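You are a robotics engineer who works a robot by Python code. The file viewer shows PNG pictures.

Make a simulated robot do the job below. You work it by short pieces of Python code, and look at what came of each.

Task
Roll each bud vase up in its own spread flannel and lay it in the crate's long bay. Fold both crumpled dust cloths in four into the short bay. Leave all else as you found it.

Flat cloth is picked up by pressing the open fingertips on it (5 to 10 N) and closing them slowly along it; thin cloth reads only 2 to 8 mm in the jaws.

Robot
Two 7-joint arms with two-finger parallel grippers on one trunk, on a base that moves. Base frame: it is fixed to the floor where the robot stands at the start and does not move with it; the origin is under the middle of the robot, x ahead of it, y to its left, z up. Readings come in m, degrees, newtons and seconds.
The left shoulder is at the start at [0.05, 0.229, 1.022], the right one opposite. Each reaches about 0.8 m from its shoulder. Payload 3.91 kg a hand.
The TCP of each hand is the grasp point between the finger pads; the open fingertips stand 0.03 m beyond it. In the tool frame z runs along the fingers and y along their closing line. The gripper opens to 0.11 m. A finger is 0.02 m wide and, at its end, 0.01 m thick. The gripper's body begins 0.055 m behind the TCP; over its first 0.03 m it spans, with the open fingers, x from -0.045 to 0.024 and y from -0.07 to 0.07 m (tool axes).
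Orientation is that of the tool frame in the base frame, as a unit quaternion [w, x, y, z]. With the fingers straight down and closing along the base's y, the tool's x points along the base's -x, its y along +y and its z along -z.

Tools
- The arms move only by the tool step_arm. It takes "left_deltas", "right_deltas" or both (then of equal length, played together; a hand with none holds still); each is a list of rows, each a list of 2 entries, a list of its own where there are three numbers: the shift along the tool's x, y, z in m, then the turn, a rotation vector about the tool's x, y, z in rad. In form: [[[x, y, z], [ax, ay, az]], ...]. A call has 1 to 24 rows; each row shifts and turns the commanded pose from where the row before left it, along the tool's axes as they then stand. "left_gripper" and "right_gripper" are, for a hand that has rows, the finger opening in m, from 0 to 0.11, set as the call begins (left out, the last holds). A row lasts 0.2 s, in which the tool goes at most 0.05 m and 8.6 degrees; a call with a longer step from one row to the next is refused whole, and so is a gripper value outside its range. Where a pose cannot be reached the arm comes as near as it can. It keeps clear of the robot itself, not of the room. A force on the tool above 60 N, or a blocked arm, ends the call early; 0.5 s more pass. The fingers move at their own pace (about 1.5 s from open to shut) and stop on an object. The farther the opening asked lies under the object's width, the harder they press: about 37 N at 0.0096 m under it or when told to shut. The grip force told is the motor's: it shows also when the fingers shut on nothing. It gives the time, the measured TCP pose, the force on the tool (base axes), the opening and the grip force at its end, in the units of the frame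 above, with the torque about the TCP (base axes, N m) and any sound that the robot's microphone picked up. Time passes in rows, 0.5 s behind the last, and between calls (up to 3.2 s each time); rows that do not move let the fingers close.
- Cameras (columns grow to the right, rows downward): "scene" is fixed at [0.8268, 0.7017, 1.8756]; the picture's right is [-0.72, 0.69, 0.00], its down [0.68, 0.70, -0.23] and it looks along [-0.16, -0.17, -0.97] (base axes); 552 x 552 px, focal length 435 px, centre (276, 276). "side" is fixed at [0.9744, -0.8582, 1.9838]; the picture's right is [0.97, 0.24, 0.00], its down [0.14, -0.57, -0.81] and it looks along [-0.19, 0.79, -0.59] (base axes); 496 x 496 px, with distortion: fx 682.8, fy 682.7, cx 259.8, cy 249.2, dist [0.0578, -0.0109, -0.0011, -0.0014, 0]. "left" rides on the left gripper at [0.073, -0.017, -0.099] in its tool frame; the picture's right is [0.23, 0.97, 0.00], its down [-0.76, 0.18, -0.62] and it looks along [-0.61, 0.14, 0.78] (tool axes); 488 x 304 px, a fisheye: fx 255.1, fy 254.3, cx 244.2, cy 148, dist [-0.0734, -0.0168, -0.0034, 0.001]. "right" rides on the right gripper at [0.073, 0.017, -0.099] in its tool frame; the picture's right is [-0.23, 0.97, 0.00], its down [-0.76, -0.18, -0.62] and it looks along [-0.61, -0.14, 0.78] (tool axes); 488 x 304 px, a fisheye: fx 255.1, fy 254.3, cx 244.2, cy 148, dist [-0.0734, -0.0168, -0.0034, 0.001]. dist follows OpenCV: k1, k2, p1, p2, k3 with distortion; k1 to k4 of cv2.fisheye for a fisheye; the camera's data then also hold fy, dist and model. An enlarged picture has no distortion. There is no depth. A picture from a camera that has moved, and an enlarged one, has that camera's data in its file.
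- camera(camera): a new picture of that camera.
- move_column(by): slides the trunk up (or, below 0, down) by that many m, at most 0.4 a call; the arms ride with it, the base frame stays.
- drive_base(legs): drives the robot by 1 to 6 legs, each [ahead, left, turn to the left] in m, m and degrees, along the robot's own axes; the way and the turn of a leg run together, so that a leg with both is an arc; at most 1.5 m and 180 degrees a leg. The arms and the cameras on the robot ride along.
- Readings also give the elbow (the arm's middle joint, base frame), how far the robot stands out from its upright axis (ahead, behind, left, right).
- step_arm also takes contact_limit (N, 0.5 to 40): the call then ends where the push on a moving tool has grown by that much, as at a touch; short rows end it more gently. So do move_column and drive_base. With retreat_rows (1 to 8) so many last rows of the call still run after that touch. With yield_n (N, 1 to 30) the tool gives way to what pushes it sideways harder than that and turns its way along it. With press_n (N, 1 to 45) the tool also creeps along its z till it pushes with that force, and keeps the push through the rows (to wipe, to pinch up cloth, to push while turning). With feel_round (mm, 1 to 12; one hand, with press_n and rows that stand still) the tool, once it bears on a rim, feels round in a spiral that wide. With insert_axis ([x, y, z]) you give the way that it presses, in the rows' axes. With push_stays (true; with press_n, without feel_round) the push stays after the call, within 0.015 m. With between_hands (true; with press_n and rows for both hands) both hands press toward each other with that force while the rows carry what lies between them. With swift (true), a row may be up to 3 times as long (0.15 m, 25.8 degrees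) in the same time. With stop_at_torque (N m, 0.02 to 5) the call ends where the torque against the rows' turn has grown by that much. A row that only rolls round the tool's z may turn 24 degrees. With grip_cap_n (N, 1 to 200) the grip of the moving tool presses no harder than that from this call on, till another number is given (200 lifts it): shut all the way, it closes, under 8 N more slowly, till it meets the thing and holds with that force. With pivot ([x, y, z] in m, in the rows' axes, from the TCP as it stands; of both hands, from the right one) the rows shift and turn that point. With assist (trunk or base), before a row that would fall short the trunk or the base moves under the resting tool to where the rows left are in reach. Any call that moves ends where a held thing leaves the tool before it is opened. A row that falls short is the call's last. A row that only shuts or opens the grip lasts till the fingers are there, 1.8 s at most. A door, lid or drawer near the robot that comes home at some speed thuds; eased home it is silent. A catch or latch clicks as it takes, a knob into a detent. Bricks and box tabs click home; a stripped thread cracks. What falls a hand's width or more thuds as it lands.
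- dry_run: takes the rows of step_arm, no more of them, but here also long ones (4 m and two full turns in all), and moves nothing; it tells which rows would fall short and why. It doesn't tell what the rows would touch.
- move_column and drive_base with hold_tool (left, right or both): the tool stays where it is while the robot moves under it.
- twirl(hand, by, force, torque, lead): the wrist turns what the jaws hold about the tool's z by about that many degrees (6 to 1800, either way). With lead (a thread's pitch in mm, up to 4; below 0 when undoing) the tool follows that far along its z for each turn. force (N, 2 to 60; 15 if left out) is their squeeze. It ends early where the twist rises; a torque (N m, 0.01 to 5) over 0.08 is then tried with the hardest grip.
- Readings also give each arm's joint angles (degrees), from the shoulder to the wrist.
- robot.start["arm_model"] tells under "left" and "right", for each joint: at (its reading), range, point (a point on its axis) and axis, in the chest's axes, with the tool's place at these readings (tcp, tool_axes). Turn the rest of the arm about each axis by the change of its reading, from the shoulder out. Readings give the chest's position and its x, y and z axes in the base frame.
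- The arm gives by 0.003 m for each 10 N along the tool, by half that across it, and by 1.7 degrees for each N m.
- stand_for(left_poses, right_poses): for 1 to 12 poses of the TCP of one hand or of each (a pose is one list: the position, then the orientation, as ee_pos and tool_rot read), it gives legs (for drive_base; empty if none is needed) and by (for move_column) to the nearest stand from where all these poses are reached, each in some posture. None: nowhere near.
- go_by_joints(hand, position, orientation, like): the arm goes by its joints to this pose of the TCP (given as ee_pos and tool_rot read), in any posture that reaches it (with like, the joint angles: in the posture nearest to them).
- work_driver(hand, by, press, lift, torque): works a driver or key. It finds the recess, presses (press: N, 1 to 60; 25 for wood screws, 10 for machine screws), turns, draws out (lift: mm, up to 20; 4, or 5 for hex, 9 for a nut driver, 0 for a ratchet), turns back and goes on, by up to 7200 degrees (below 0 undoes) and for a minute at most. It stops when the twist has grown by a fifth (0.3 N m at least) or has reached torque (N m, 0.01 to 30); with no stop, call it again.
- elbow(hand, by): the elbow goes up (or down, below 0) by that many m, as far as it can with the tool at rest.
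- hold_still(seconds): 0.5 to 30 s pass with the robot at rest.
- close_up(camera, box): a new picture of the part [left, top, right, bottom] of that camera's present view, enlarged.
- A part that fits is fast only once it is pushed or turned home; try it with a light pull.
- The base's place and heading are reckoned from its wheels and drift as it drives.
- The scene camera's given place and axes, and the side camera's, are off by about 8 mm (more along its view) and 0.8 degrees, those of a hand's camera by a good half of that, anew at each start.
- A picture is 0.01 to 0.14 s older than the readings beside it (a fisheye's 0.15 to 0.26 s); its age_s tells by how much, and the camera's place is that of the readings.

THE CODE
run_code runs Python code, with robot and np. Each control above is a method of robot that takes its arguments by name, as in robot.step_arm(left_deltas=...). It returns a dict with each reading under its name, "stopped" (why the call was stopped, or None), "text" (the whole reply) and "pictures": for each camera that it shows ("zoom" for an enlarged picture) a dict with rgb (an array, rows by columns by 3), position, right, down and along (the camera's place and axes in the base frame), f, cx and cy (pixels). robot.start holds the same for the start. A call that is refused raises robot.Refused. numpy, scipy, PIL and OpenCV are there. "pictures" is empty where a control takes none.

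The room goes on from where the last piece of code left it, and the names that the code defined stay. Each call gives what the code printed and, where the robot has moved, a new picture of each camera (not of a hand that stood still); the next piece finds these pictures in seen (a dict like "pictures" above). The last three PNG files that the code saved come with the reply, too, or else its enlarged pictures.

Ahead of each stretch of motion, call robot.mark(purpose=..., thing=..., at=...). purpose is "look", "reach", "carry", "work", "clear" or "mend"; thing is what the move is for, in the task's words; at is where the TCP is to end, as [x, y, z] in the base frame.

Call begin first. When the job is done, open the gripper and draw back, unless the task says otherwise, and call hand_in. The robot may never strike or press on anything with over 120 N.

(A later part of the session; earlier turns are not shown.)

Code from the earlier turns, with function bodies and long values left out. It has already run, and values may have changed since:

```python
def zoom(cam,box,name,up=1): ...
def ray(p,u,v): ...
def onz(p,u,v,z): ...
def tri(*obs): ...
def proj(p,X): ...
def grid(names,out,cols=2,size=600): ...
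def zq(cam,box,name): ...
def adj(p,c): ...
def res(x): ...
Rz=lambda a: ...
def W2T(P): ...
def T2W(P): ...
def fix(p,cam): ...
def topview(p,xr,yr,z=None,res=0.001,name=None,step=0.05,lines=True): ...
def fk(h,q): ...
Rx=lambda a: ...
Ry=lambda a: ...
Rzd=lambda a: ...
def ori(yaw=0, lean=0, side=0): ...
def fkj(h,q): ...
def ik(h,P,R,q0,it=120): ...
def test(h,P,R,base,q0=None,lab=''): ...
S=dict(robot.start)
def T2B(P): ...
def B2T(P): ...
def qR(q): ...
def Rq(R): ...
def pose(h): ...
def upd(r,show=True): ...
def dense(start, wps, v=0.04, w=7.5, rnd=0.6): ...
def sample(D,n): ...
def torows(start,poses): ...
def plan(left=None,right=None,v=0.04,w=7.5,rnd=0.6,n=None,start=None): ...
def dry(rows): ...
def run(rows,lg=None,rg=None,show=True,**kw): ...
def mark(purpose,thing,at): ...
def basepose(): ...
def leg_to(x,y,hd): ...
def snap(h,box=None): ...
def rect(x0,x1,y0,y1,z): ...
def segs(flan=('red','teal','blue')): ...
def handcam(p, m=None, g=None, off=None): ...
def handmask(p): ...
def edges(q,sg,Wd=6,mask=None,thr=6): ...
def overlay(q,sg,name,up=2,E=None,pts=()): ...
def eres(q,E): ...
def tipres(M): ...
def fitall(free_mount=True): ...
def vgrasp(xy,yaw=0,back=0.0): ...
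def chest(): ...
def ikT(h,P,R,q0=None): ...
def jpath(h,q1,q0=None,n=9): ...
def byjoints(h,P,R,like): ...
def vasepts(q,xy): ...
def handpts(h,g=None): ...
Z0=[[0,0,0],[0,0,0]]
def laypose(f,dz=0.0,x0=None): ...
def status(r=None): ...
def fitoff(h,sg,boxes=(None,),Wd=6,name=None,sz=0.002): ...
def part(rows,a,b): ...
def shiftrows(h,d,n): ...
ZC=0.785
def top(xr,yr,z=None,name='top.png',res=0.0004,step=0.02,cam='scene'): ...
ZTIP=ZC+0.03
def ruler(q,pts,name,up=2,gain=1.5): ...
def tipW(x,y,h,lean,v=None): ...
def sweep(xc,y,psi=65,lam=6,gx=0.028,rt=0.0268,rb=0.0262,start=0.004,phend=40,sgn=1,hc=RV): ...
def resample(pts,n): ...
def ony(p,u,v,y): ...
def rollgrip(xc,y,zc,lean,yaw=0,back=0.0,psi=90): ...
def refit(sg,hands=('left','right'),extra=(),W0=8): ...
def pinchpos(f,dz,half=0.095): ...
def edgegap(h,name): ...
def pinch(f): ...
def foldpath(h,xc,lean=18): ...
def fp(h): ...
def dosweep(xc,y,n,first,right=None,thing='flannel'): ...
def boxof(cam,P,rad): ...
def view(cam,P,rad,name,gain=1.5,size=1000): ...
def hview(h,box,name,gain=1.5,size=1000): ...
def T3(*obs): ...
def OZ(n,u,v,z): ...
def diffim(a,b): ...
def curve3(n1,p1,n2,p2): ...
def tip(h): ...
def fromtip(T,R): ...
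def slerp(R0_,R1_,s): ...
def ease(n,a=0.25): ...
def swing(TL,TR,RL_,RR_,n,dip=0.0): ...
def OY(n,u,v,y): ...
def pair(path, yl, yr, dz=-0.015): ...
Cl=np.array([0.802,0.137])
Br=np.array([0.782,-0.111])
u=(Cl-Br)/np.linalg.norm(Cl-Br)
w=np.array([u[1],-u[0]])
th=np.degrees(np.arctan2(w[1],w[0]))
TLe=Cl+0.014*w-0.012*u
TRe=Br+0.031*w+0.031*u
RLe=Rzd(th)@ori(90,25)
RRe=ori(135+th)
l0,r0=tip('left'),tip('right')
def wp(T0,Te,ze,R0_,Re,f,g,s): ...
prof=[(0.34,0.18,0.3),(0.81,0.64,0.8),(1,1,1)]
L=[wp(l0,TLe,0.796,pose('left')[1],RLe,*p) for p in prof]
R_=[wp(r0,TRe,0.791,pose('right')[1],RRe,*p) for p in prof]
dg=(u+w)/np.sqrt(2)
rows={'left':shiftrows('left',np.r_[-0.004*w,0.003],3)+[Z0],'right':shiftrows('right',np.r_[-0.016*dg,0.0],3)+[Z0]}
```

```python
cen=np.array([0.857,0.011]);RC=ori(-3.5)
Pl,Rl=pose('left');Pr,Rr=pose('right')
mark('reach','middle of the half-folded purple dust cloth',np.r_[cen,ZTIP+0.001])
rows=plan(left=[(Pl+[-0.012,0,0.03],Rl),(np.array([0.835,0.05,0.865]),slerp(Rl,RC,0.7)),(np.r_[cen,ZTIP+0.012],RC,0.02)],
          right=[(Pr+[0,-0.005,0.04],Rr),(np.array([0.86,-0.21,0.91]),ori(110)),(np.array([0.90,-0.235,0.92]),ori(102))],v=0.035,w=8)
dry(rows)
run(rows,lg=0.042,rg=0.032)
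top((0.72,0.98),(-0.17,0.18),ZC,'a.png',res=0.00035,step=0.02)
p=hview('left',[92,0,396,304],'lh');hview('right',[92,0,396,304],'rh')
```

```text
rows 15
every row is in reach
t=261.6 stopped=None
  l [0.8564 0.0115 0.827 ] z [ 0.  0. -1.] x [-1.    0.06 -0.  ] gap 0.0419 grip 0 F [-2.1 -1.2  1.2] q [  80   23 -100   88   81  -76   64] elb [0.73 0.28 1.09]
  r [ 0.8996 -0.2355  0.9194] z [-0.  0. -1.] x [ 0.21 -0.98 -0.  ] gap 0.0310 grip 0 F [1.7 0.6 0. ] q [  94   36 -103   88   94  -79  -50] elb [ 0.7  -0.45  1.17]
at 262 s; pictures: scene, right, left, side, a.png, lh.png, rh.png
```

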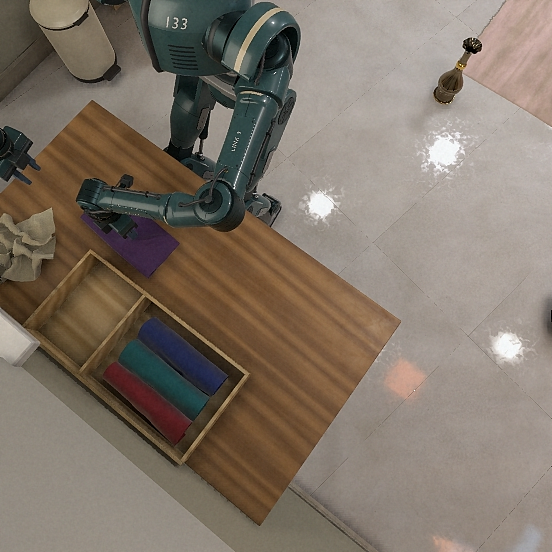

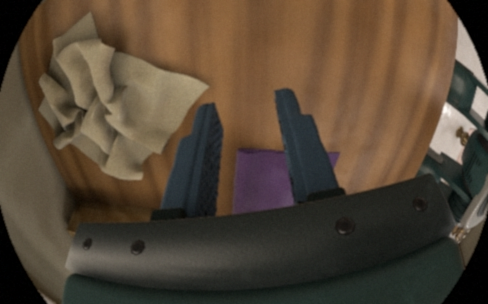

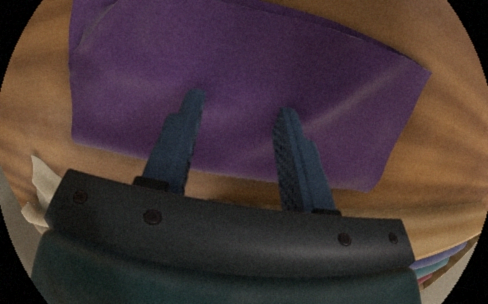

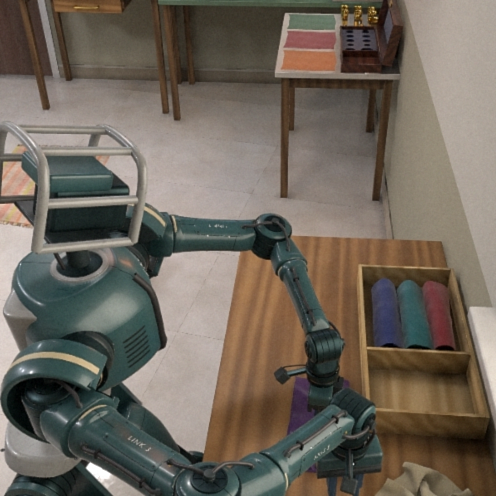

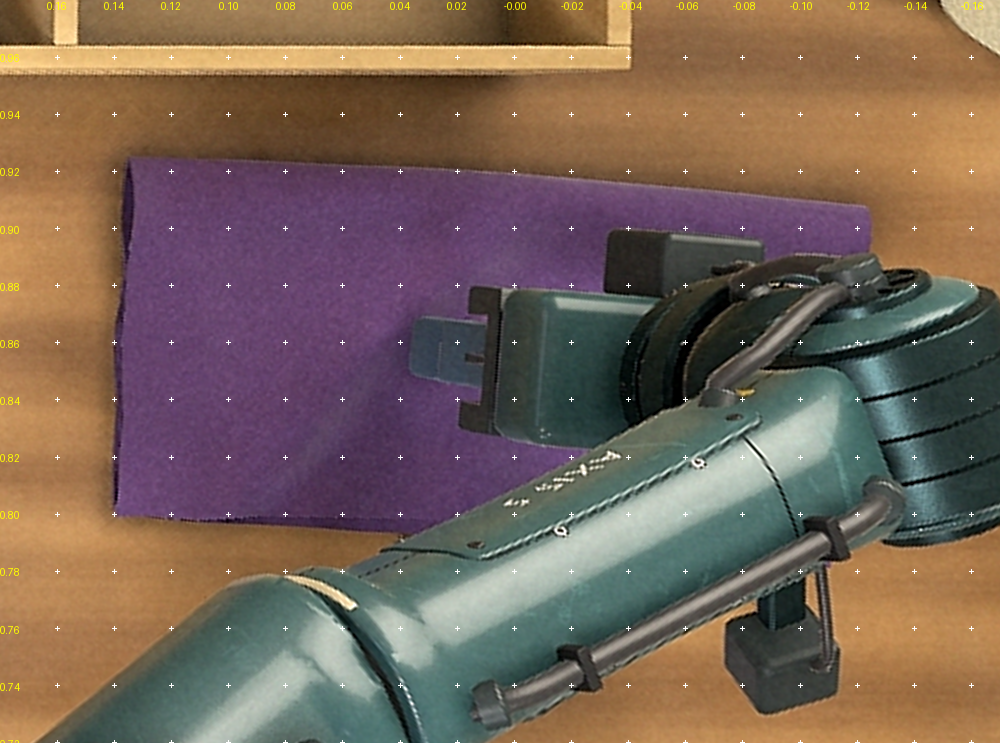

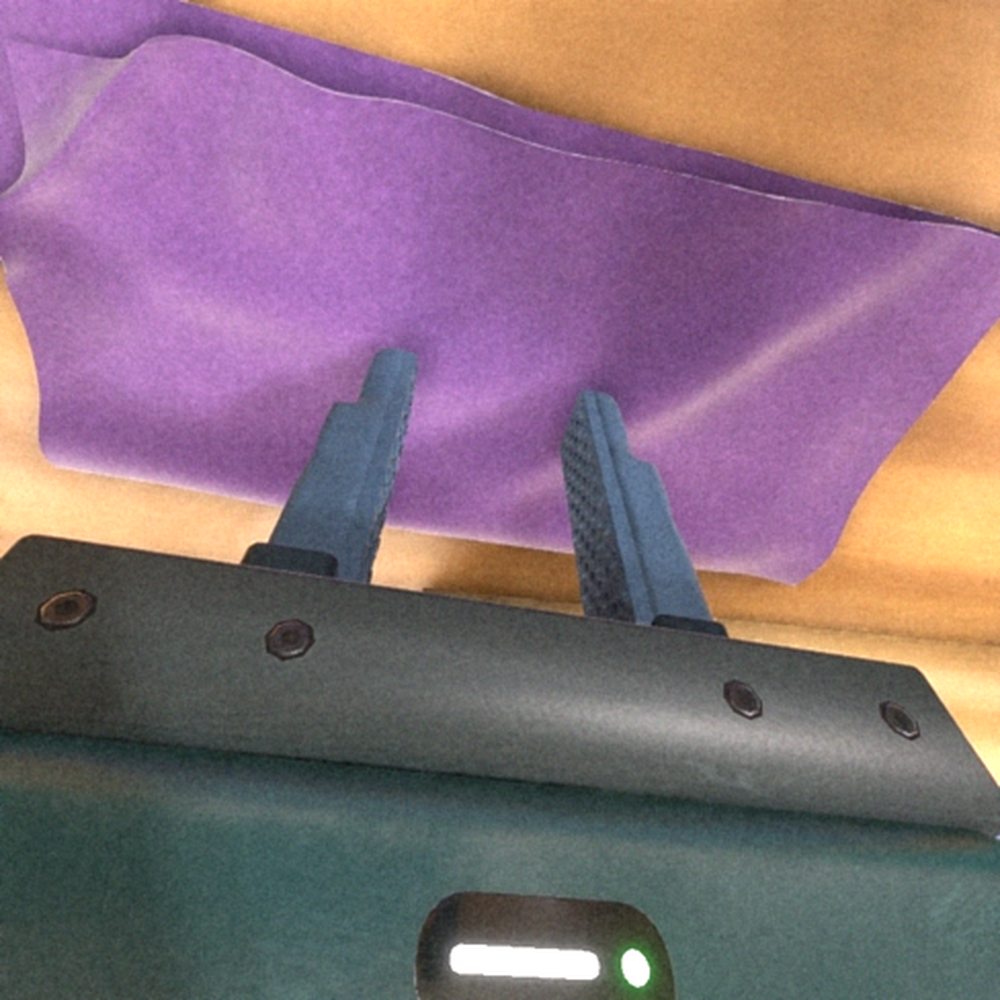

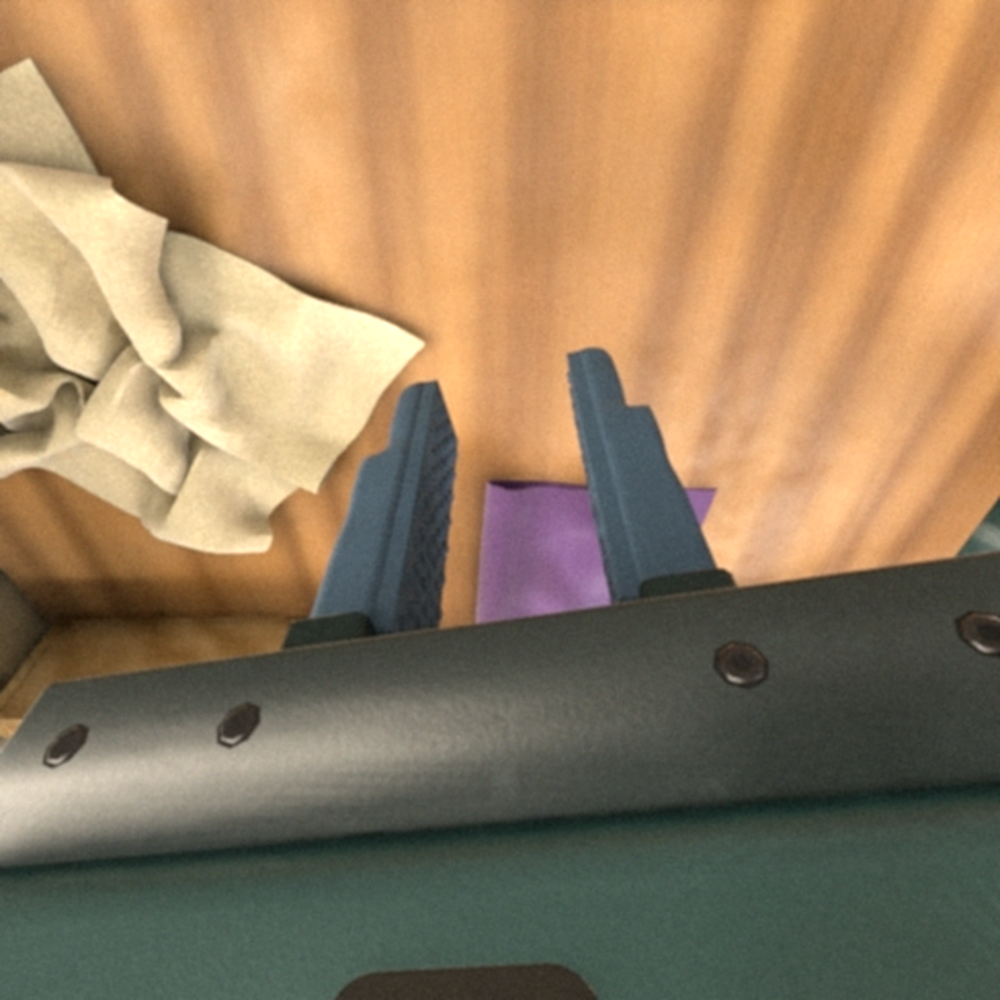

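```python
pf=handcam(snap('left'));pf['rgb']=np.clip(pf['rgb']*1.7,0,255).astype(np.uint8)
topview(pf,(0.75,0.95),(-0.16,0.18),0.786,0.00034,'a.png',0.02)
print(pose('left')[0])
```

```text
[0.8564 0.0115 0.827 ]
at 262 s; pictures: a.png
```

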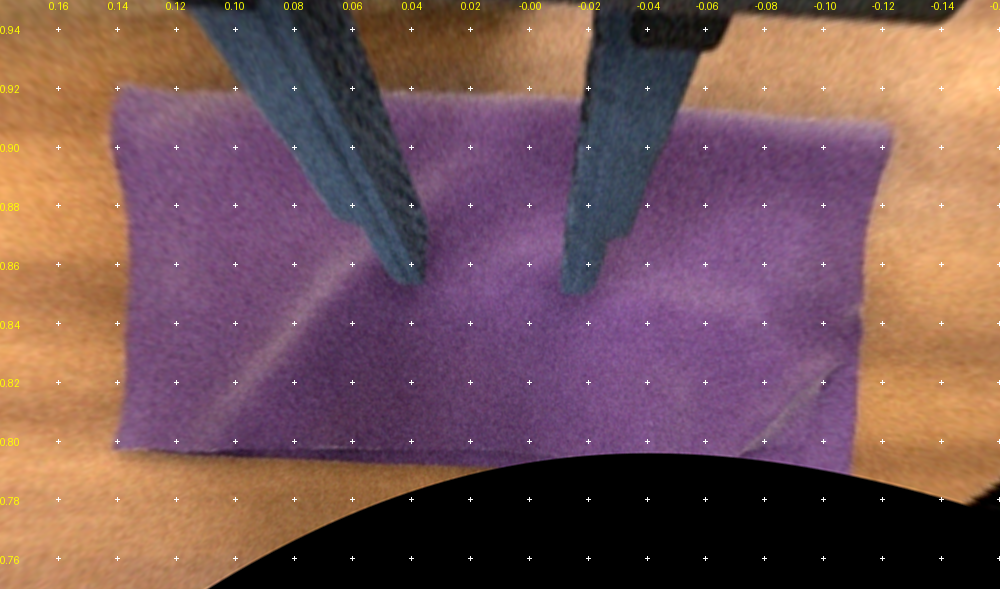

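```python
rows={'left':shiftrows('left',[0,0,-0.0105],3)+[Z0]*3}
run(rows,lg=0.042,press_n=8)
run({'left':[Z0]*7},lg=0.0,press_n=8,grip_cap_n=25)
top((0.72,0.98),(-0.17,0.18),ZC,'a.png',res=0.00035,step=0.02)
p=hview('left',[92,0,396,304],'lh');hview('right',[200,100,360,260],'rh')
```

```text
t=263.0 stopped=None
  l [0.8572 0.0111 0.8152] z [ 0. -0. -1.] x [-1.    0.06 -0.  ] gap 0.0419 grip 0 F [-2.9 -1.3  7.5] q [  79   23 -100   87   80  -75   64] elb [0.73 0.27 1.09]
  r [ 0.8991 -0.2355  0.9194] z [-0.  0. -1.] x [ 0.21 -0.98 -0.  ] gap 0.0310 grip 0 F [ 1.7  0.8 -0.2] q [  94   36 -103   88   94  -79  -50] elb [ 0.7  -0.45  1.17]
t=266.2 stopped=None
  l [0.8576 0.0105 0.8153] z [ 0.01  0.   -1.  ] x [-1.    0.06 -0.01] gap 0.0029 grip 23 F [-2.  -0.7  9.4] q [  78   22 -100   87   80  -75   64] elb [0.73 0.27 1.09]
  r [ 0.8989 -0.2353  0.9197] z [-0.  0. -1.] x [ 0.21 -0.98 -0.  ] gap 0.0310 grip 0 F [ 1.8  1.1 -0.2] q [  94   36 -103   89   94  -79  -50] elb [ 0.7  -0.45  1.17]
at 266 s; pictures: scene, left, side, a.png, lh.png, rh.png
```

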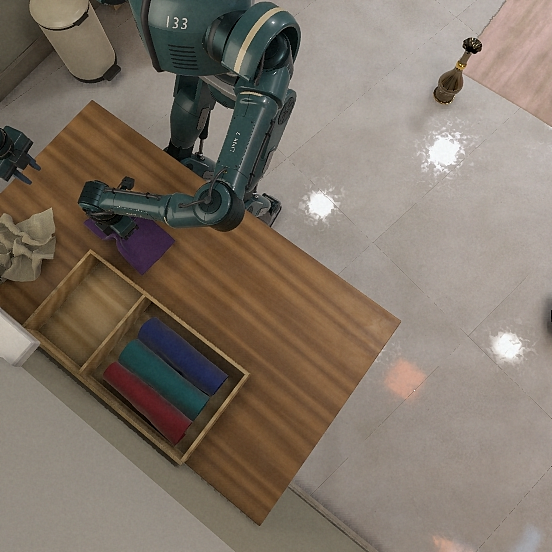

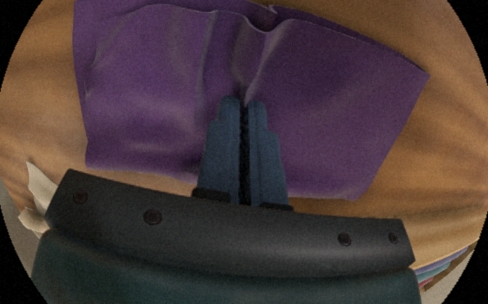

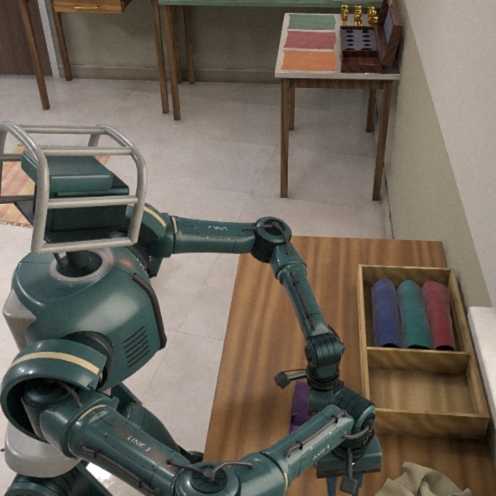

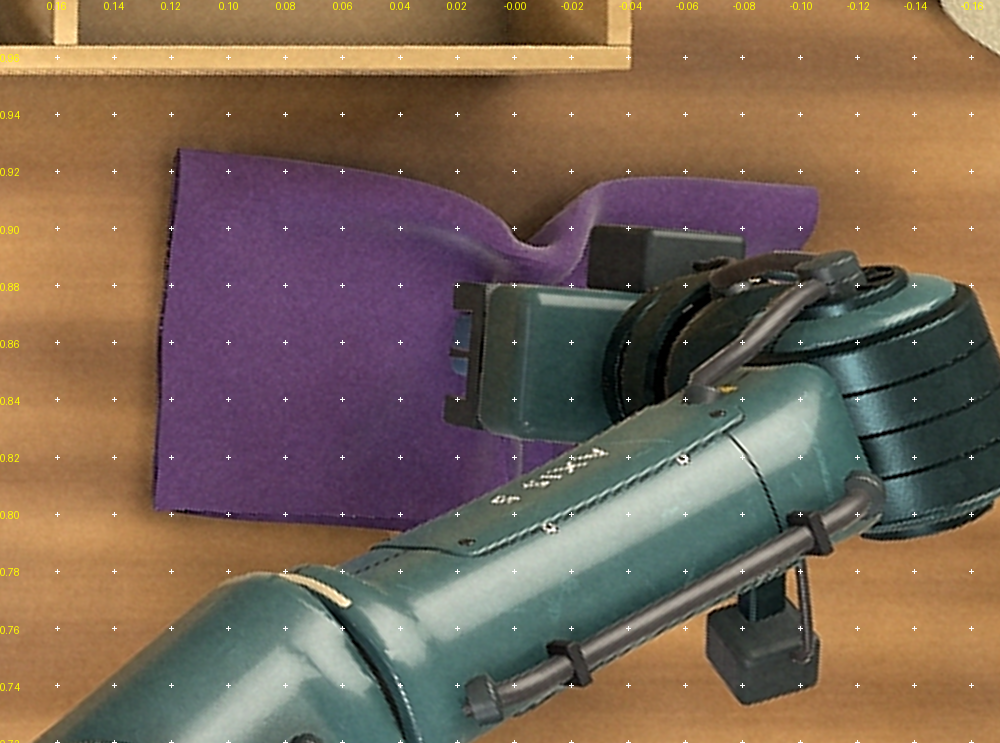

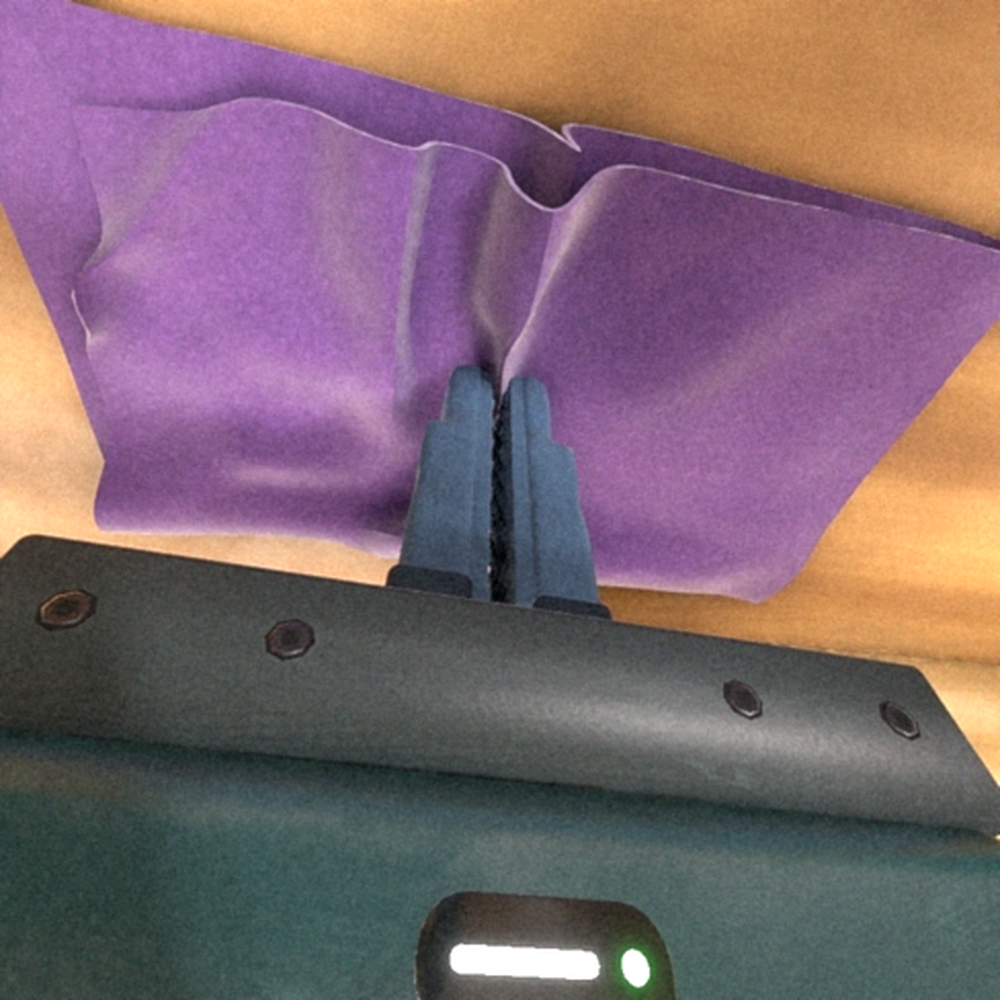

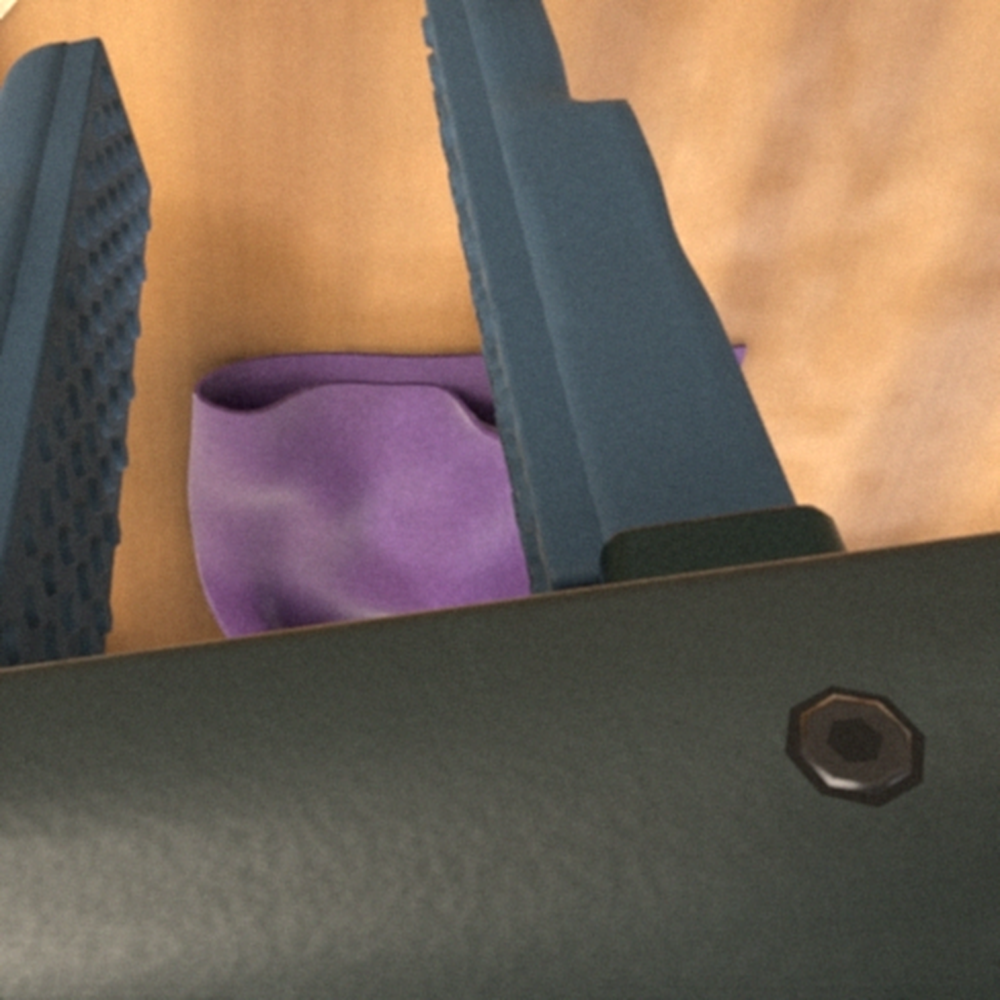

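```python
Pl,Rl=pose('left')
mark('work','purple dust cloth',[0.87,0.005,0.955])
rows=plan(left=[(Pl+[0,0,0.03],Rl,0.008),(Pl+[0,0,0.10],Rl,0.014),(np.array([0.872,0.003,0.957]),ori(-2),0.014)],v=0.012)
run(rows)
view('scene',[0.87,0.0,0.87],0.12,'sc');hview('left',[130,0,360,230],'lh');hview('right',[170,60,370,260],'rh')
```

```text
t=269.3 stopped=None
  l [0.8719 0.0041 0.9538] z [-0. -0. -1.] x [-1.    0.04  0.  ] gap 0.0029 grip 23 F [-2.1 -1.2  1.1] q [ 91  23 -92  89  91 -88  64] elb [0.73 0.27 1.15]
  r [ 0.8998 -0.2351  0.9203] z [-0.  0. -1.] x [ 0.21 -0.98 -0.  ] gap 0.0310 grip 0 F [ 2.   1.  -0.1] q [  94   36 -103   88   94  -80  -50] elb [ 0.7  -0.45  1.17]
at 271 s; pictures: scene, left, side, sc.png, lh.png, rh.png
```

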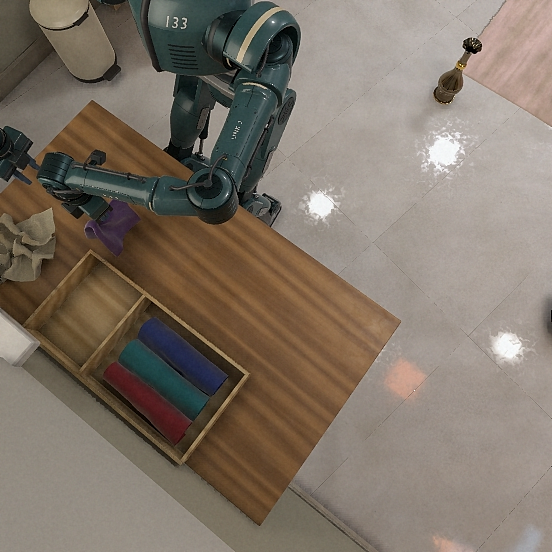

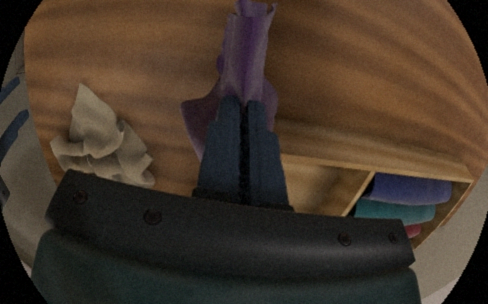

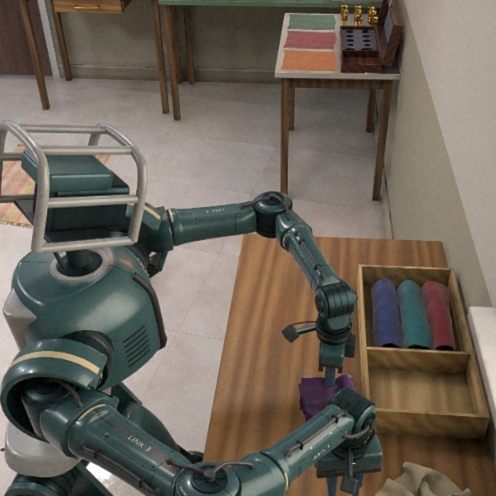

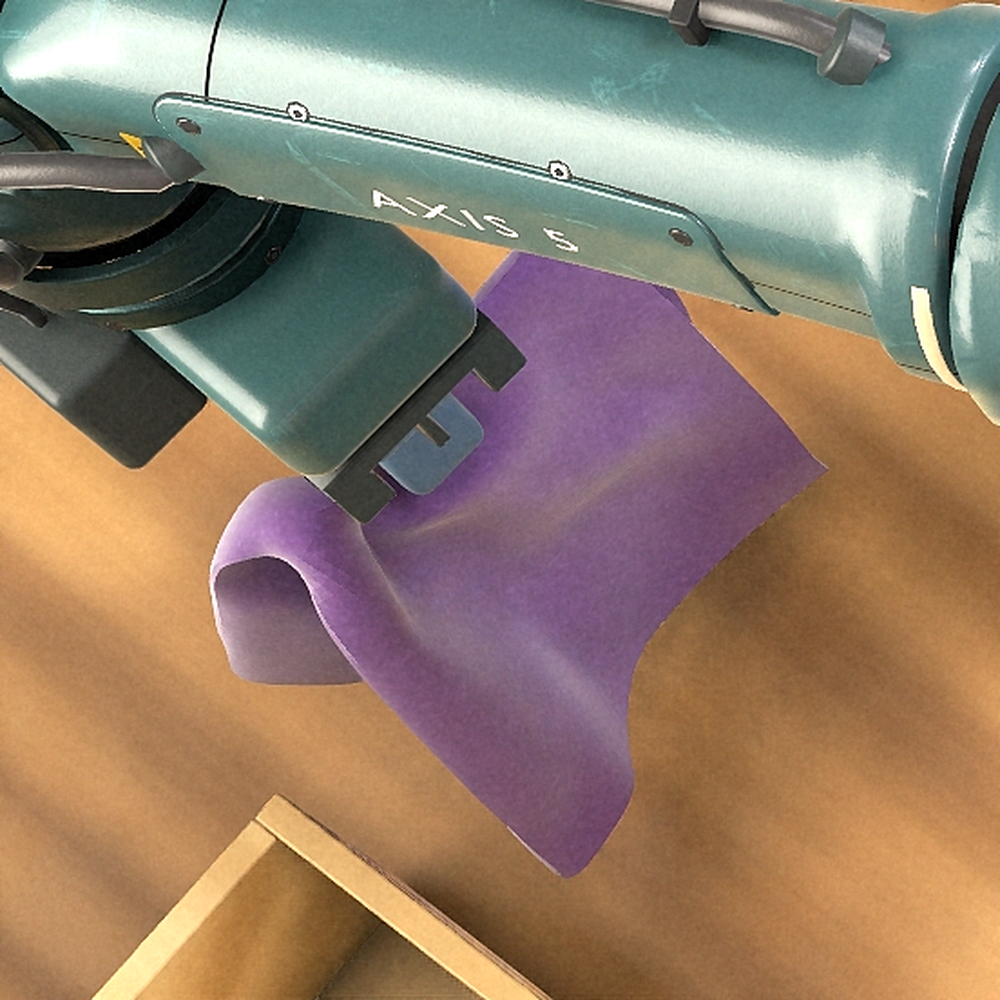

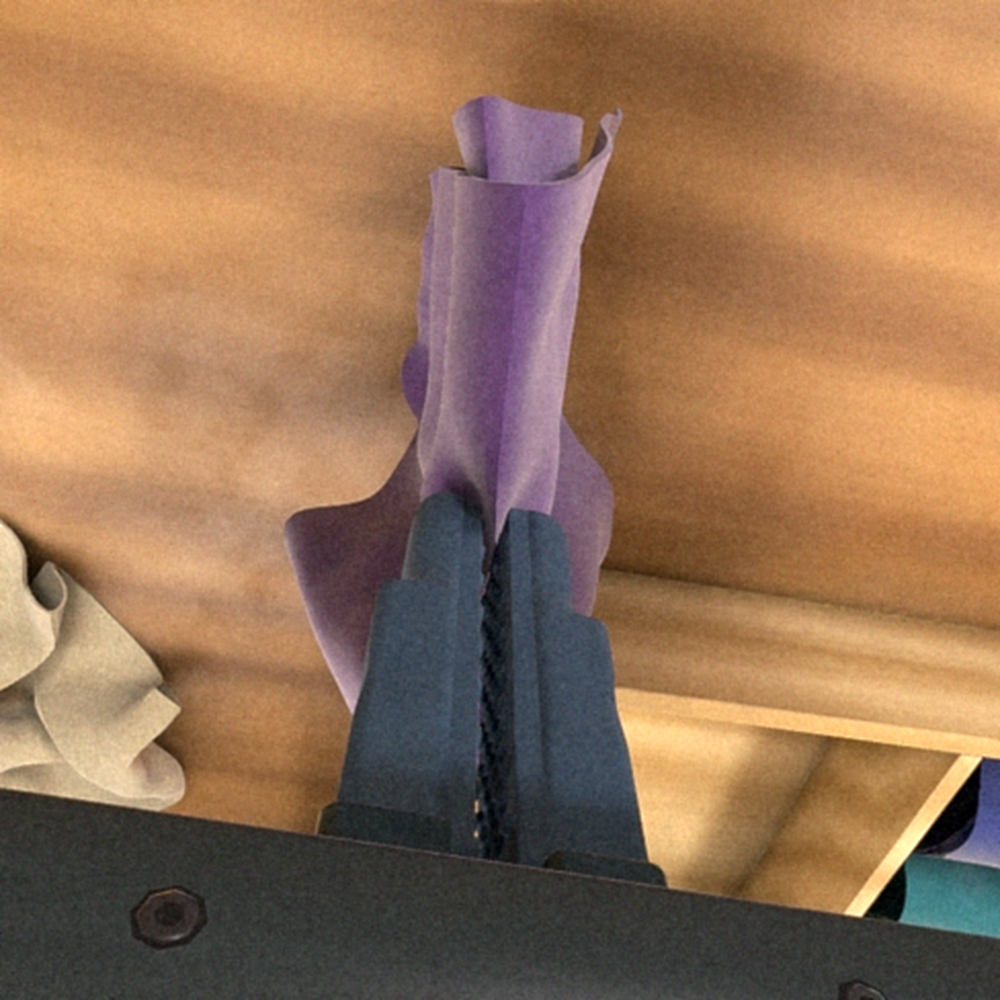

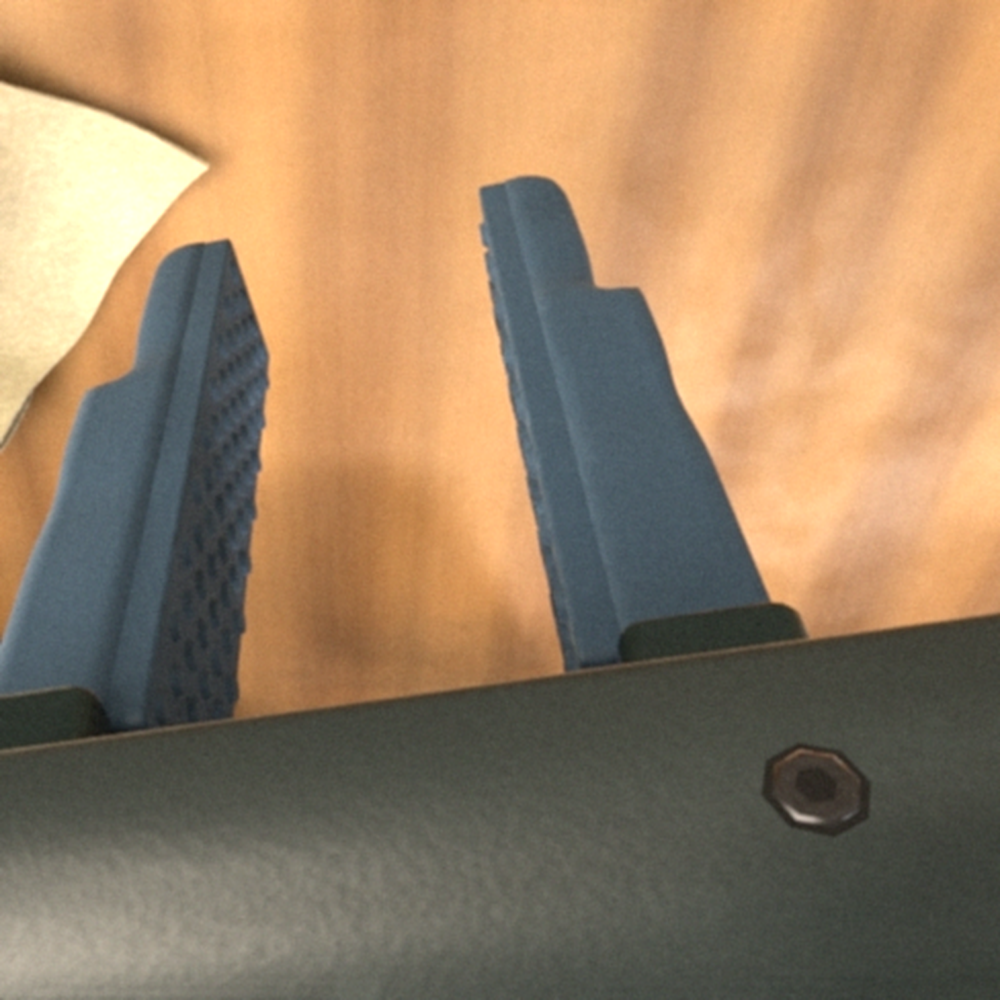

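```python
view('side',[0.87,0.0,0.87],0.1,'sd');view('scene',[0.87,0.0,0.87],0.12,'sc');hview('left',[130,0,360,230],'lh')
T3(('sc',828,467),('lh',619,109))
T3(('sc',633,785),('lh',613,500))
for z in (0.80,0.81,0.82,0.83):print(OZ('sc',570,878,z),OZ('lh',287,520,z),OZ('sc',828,467,z))
```

```text
[0.812  0.024  0.8094] [0.0008, 0.0008]
[0.9028 0.0475 0.8257] [0.0004, 0.0004]
[0.9286 0.0388 0.8   ] [ 0.9432 -0.0512  0.8   ] [0.8119 0.0192 0.8   ]
[0.9286 0.0436 0.81  ] [ 0.9374 -0.0494  0.81  ] [0.8129 0.0242 0.81  ]
[0.9285 0.0484 0.82  ] [ 0.9316 -0.0477  0.82  ] [0.8139 0.0291 0.82  ]
[0.9285 0.0532 0.83  ] [ 0.9258 -0.0459  0.83  ] [0.8149 0.0341 0.83  ]
at 271 s; pictures: sd.png, sc.png, lh.png
```

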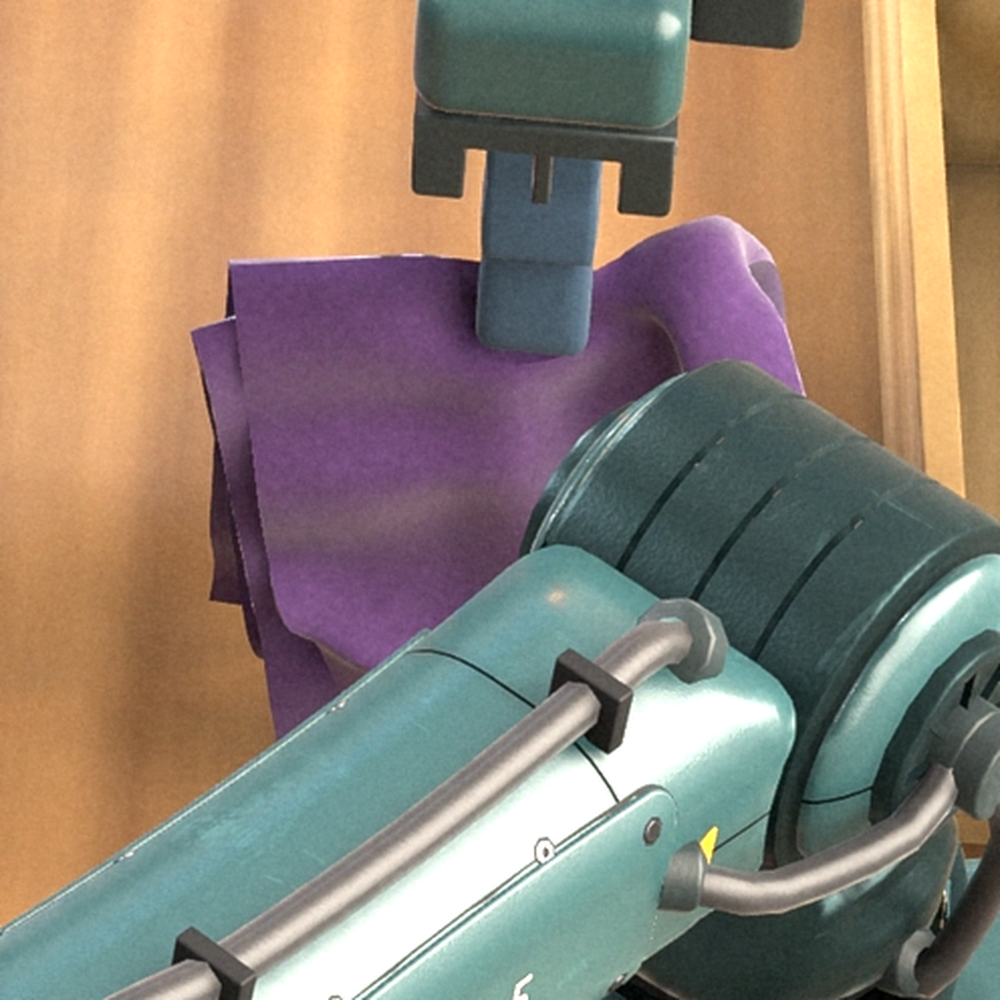

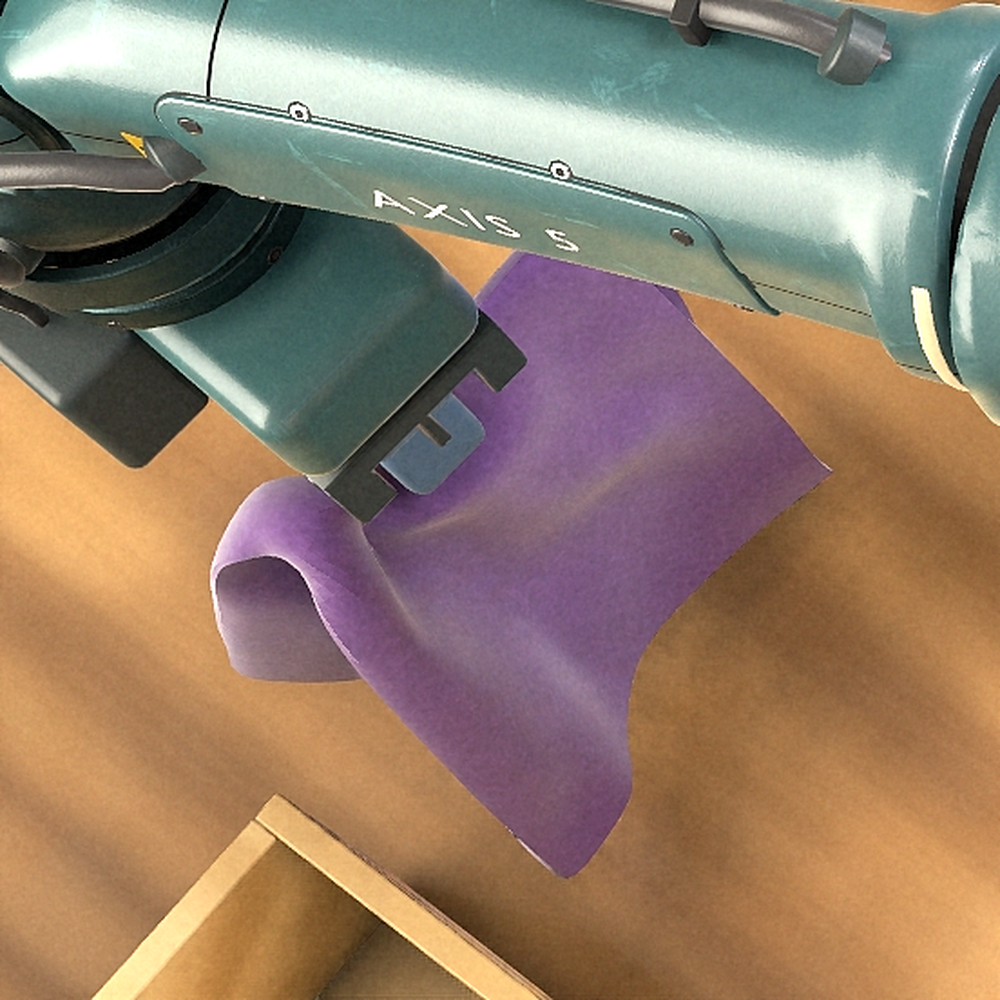

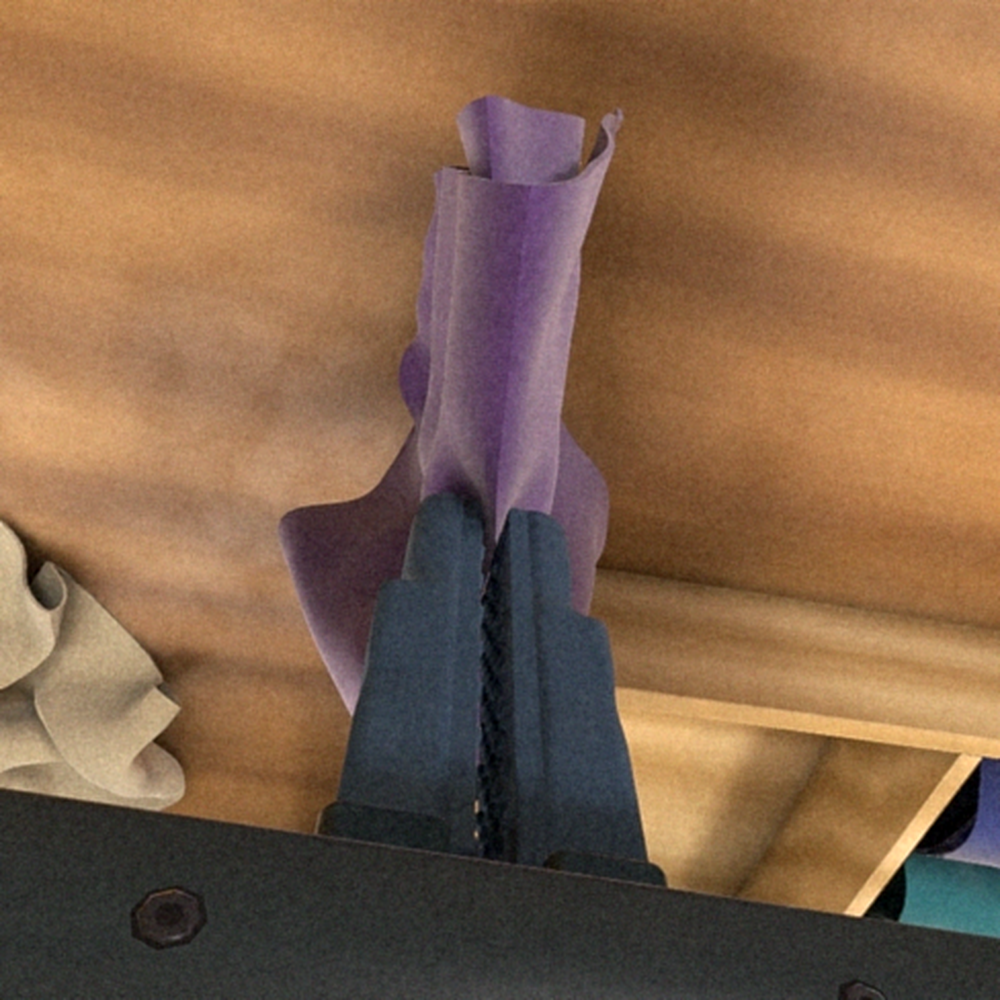

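```python
r=robot.camera(camera='scene');print(r['text'][:200])
print({k:v for k,v in S.items() if 'joint' not in k and k not in('pictures','text')})
ql=S['left_joint angles']
for base in ((0.386,-0.055),(0.43,-0.055),(0.455,-0.055),(0.44,-0.085)):
  for P in ([1.035,-0.06,0.955],[1.035,0.13,0.83],[1.055,-0.06,0.955]):
    test('left',P,ori(0),base+(1.146,0),ql,str(base)+str(P))
view('scene',[0.55,-0.1,0.1],0.5,'sc')
```

```text
taken
{'stopped': None, 'clock': 269.3, 'left_ee_pos': [0.8753, 0.1564, 0.9521], 'left_tool_rot': [-0.001, -0.068, 0.998, -0.001], 'left_ft_force': [-1.9, -1.6, 1.1], 'left_torque': [0.22, -0.25, 0.0], 'left_finger_gap': 0.0029, 'left_finger_force': 23.1, 'left_elbow': [0.6919, 0.3949, 1.1521], 'right_ee_pos': [0.94, -0.074, 0.9206], 'right_tool_rot': [-0.001, 0.83, -0.558, -0.001], 'right_ft_force': [1.8, 1.3, -0.1], 'right_torque': [-0.13, 0.22, 0.0], 'right_finger_gap': 0.031, 'right_finger_force': 0.0, 'right_elbow': [0.7827, -0.3248, 1.1631], 'trunk travel left (down, up)': [-0.367, 0.136], 'robot x, y, heading': [0.4065, 0.0102, 9.6], 'stands out': [0.57, 0.3, 0.39, 0.46], 'chest position': [0.409, 0.0106, 1.1487], 'chest axes': [[0.9861, 0.1664, -0.0001], [-0.1664, 0.9861, 0.0], [0.0001, 0.0, 1.0]], 'arm_model': {'left': {'at': [7.62, 118.25, 17.49, 102.43, 123.82, -106.34, 19.86], 'range': [[-66.0, 170.0], [-23.0, 147.0], [-147.0, 147.0], [2.0, 144.0], [-164.0, 164.0], [-115.0, 115.0], [-172.0, 172.0]], 'point': [[0.05, 0.1646, 0.0], [0.05, 0.229, 0.0], [0.0442, 0.3109, 0.0436], [0.0487, 0.4992, 0.1532], [0.1381, 0.4843, 0.1908], [0.3222, 0.4173, 0.2477], [0.3222, 0.4178, 0.1927]], 'axis': [[0.0, -1.0, 0.0], [0.9912, 0.0, 0.1326], [0.0628, -0.8809, -0.4691], [0.4093, 0.4514, -0.7929], [-0.9024, 0.3284, -0.2788], [-0.3396, -0.9405, -0.0088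], [-0.0005, -0.0091, 1.0]], 'slides': [False, False, False, False, False, False, False], 'tcp': [0.3223, 0.419, 0.0577], 'tool_axes': [[-1.0, -0.0001, -0.0005], [-0.0001, 1.0, 0.0091], [0.0005, 0.0091, -1.0]]}, 'right': {'at': [96.59, -2.0, -65.14, 79.17, 92.2, -115.03, 82.63], 'range': [[-66.0, 170.0], [-23.0, 147.0], [-147.0, 147.0], [2.0, 144.0], [-164.0, 164.0], [-115.0, 115.0], [-172.0, 172.0]], 'point': [[0.05, -0.1646, 0.0], [0.05, -0.229, 0.0], [0.1423, -0.2258, 0.0107], [0.3562, -0.2001, 0.0438], [0.3864, -0.1166, 0.0856], [0.4084, 0.0664, 0.173], [0.4085, 0.0667, 0.118]], 'axis': [[0.0, -1.0, 0.0], [0.1147, 0.0, -0.9934], [0.9928, 0.0349, 0.1147], [-0.0895, -0.4201, 0.903], [0.1082, 0.8972, 0.4282], [0.9928, -0.1198, 0.0001], [0.0008, 0.0055, -1.0]], 'slides': [False, False, False, False, False, False, False], 'tcp': [0.4086, 0.0674, -0.017], 'tool_axes': [[-1.0, -0.0086, -0.0008], [-0.0086, 0.9999, 0.0054], [0.0008, 0.0055, -1.0]]}}, 'left_mean force': [-1.67, -1.76, 7.84], 'right_mean force': [1.58, 1.16, -0.04], 'stopped in row 5 (left hand)': "the force on the tool changed by as much as was asked; the commanded pose now lies on the row's line, as far along as the tool got", 'stopped in row 4 (left hand)': "the force on the tool changed by as much as was asked; the commanded pose now lies on the row's line, as far along as the tool got", 'stopped in row 3 (left hand)': "the force on the tool changed by as much as was asked; the commanded pose now lies on the row's line, as far along as the tool got"}
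(0.386, -0.055)[1.035, -0.06, 0.955] l err 0.027 margin   1 q [ 89. -20. -80.   3.  79. -88.  23.] elbow [0.72 0.05 1.15]
(0.386, -0.055)[1.035, 0.13, 0.83] l err 0.002 margin   6 q [ 77.  -1. -67.   8.  65. -79.   8.] elbow [0.74 0.15 1.08]
(0.386, -0.055)[1.055, -0.06, 0.955] l err 0.042 margin   1 q [ 89. -19. -82.   3.  82. -87.  22.] elbow [0.72 0.05 1.15]
(0.43, -0.055)[1.035, -0.06, 0.955] l err 0.000 margin  13 q [ 88. -10. -83.  27.  83. -92.  37.] elbow [0.78 0.1  1.14]
(0.43, -0.055)[1.035, 0.13, 0.83] l err 0.000 margin  33 q [ 74.  20. -82.  49.  77. -82.  30.] elbow [0.77 0.26 1.07]
(0.43, -0.055)[1.055, -0.06, 0.955] l err 0.008 margin   1 q [ 89. -21. -74.   3.  74. -90.  24.] elbow [0.76 0.05 1.15]
(0.455, -0.055)[1.035, -0.06, 0.955] l err 0.000 margin  21 q [ 89.  -2. -89.  45.  89. -90.  47.] elbow [0.81 0.14 1.14]
(0.455, -0.055)[1.035, 0.13, 0.83] l err 0.000 margin  33 q [ 74.  25. -85.  61.  78. -82.  36.] elbow [0.78 0.29 1.07]
(0.455, -0.055)[1.055, -0.06, 0.955] l err 0.000 margin  16 q [ 88.  -7. -85.  32.  85. -91.  39.] elbow [0.81 0.11 1.14]
(0.44, -0.085)[1.035, -0.06, 0.955] l err 0.000 margin  24 q [ 89.   1. -88.  43.  88. -91.  42.] elbow [0.8  0.13 1.14]
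(0.44, -0.085)[1.035, 0.13, 0.83] l err 0.000 margin  33 q [ 74.  25. -83.  55.  78. -82.  30.] elbow [0.77 0.26 1.07]
(0.44, -0.085)[1.055, -0.06, 0.955] l err 0.000 margin  17 q [ 88.  -6. -84.  29.  83. -92.  34.] elbow [0.8  0.09 1.14]
at 271 s; pictures: sc.png
```

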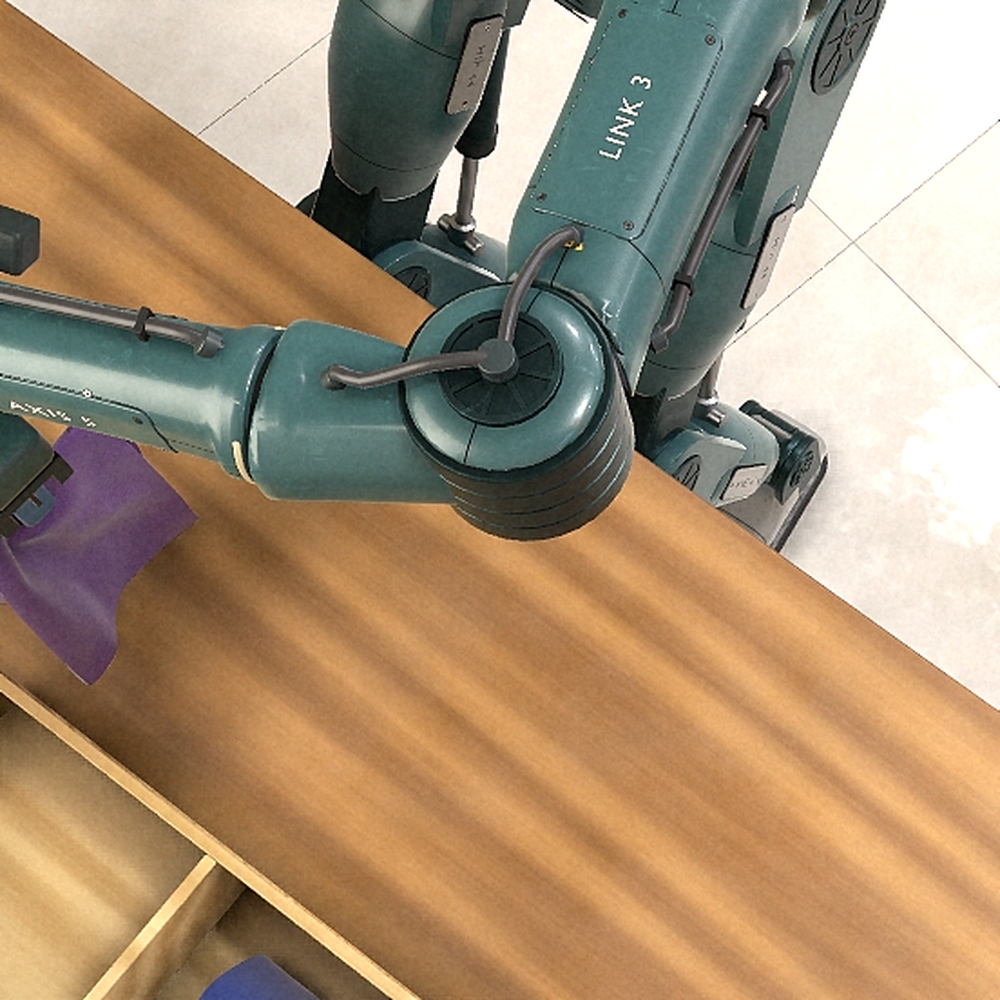

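```python
lg_=leg_to(0.447,-0.06,-0.4);print(lg_)
```

```text
[0.06114043319625294, -0.00481764212784554, -0.030280179504248772]
at 271 s; pictures: none, as the robot has not moved
```

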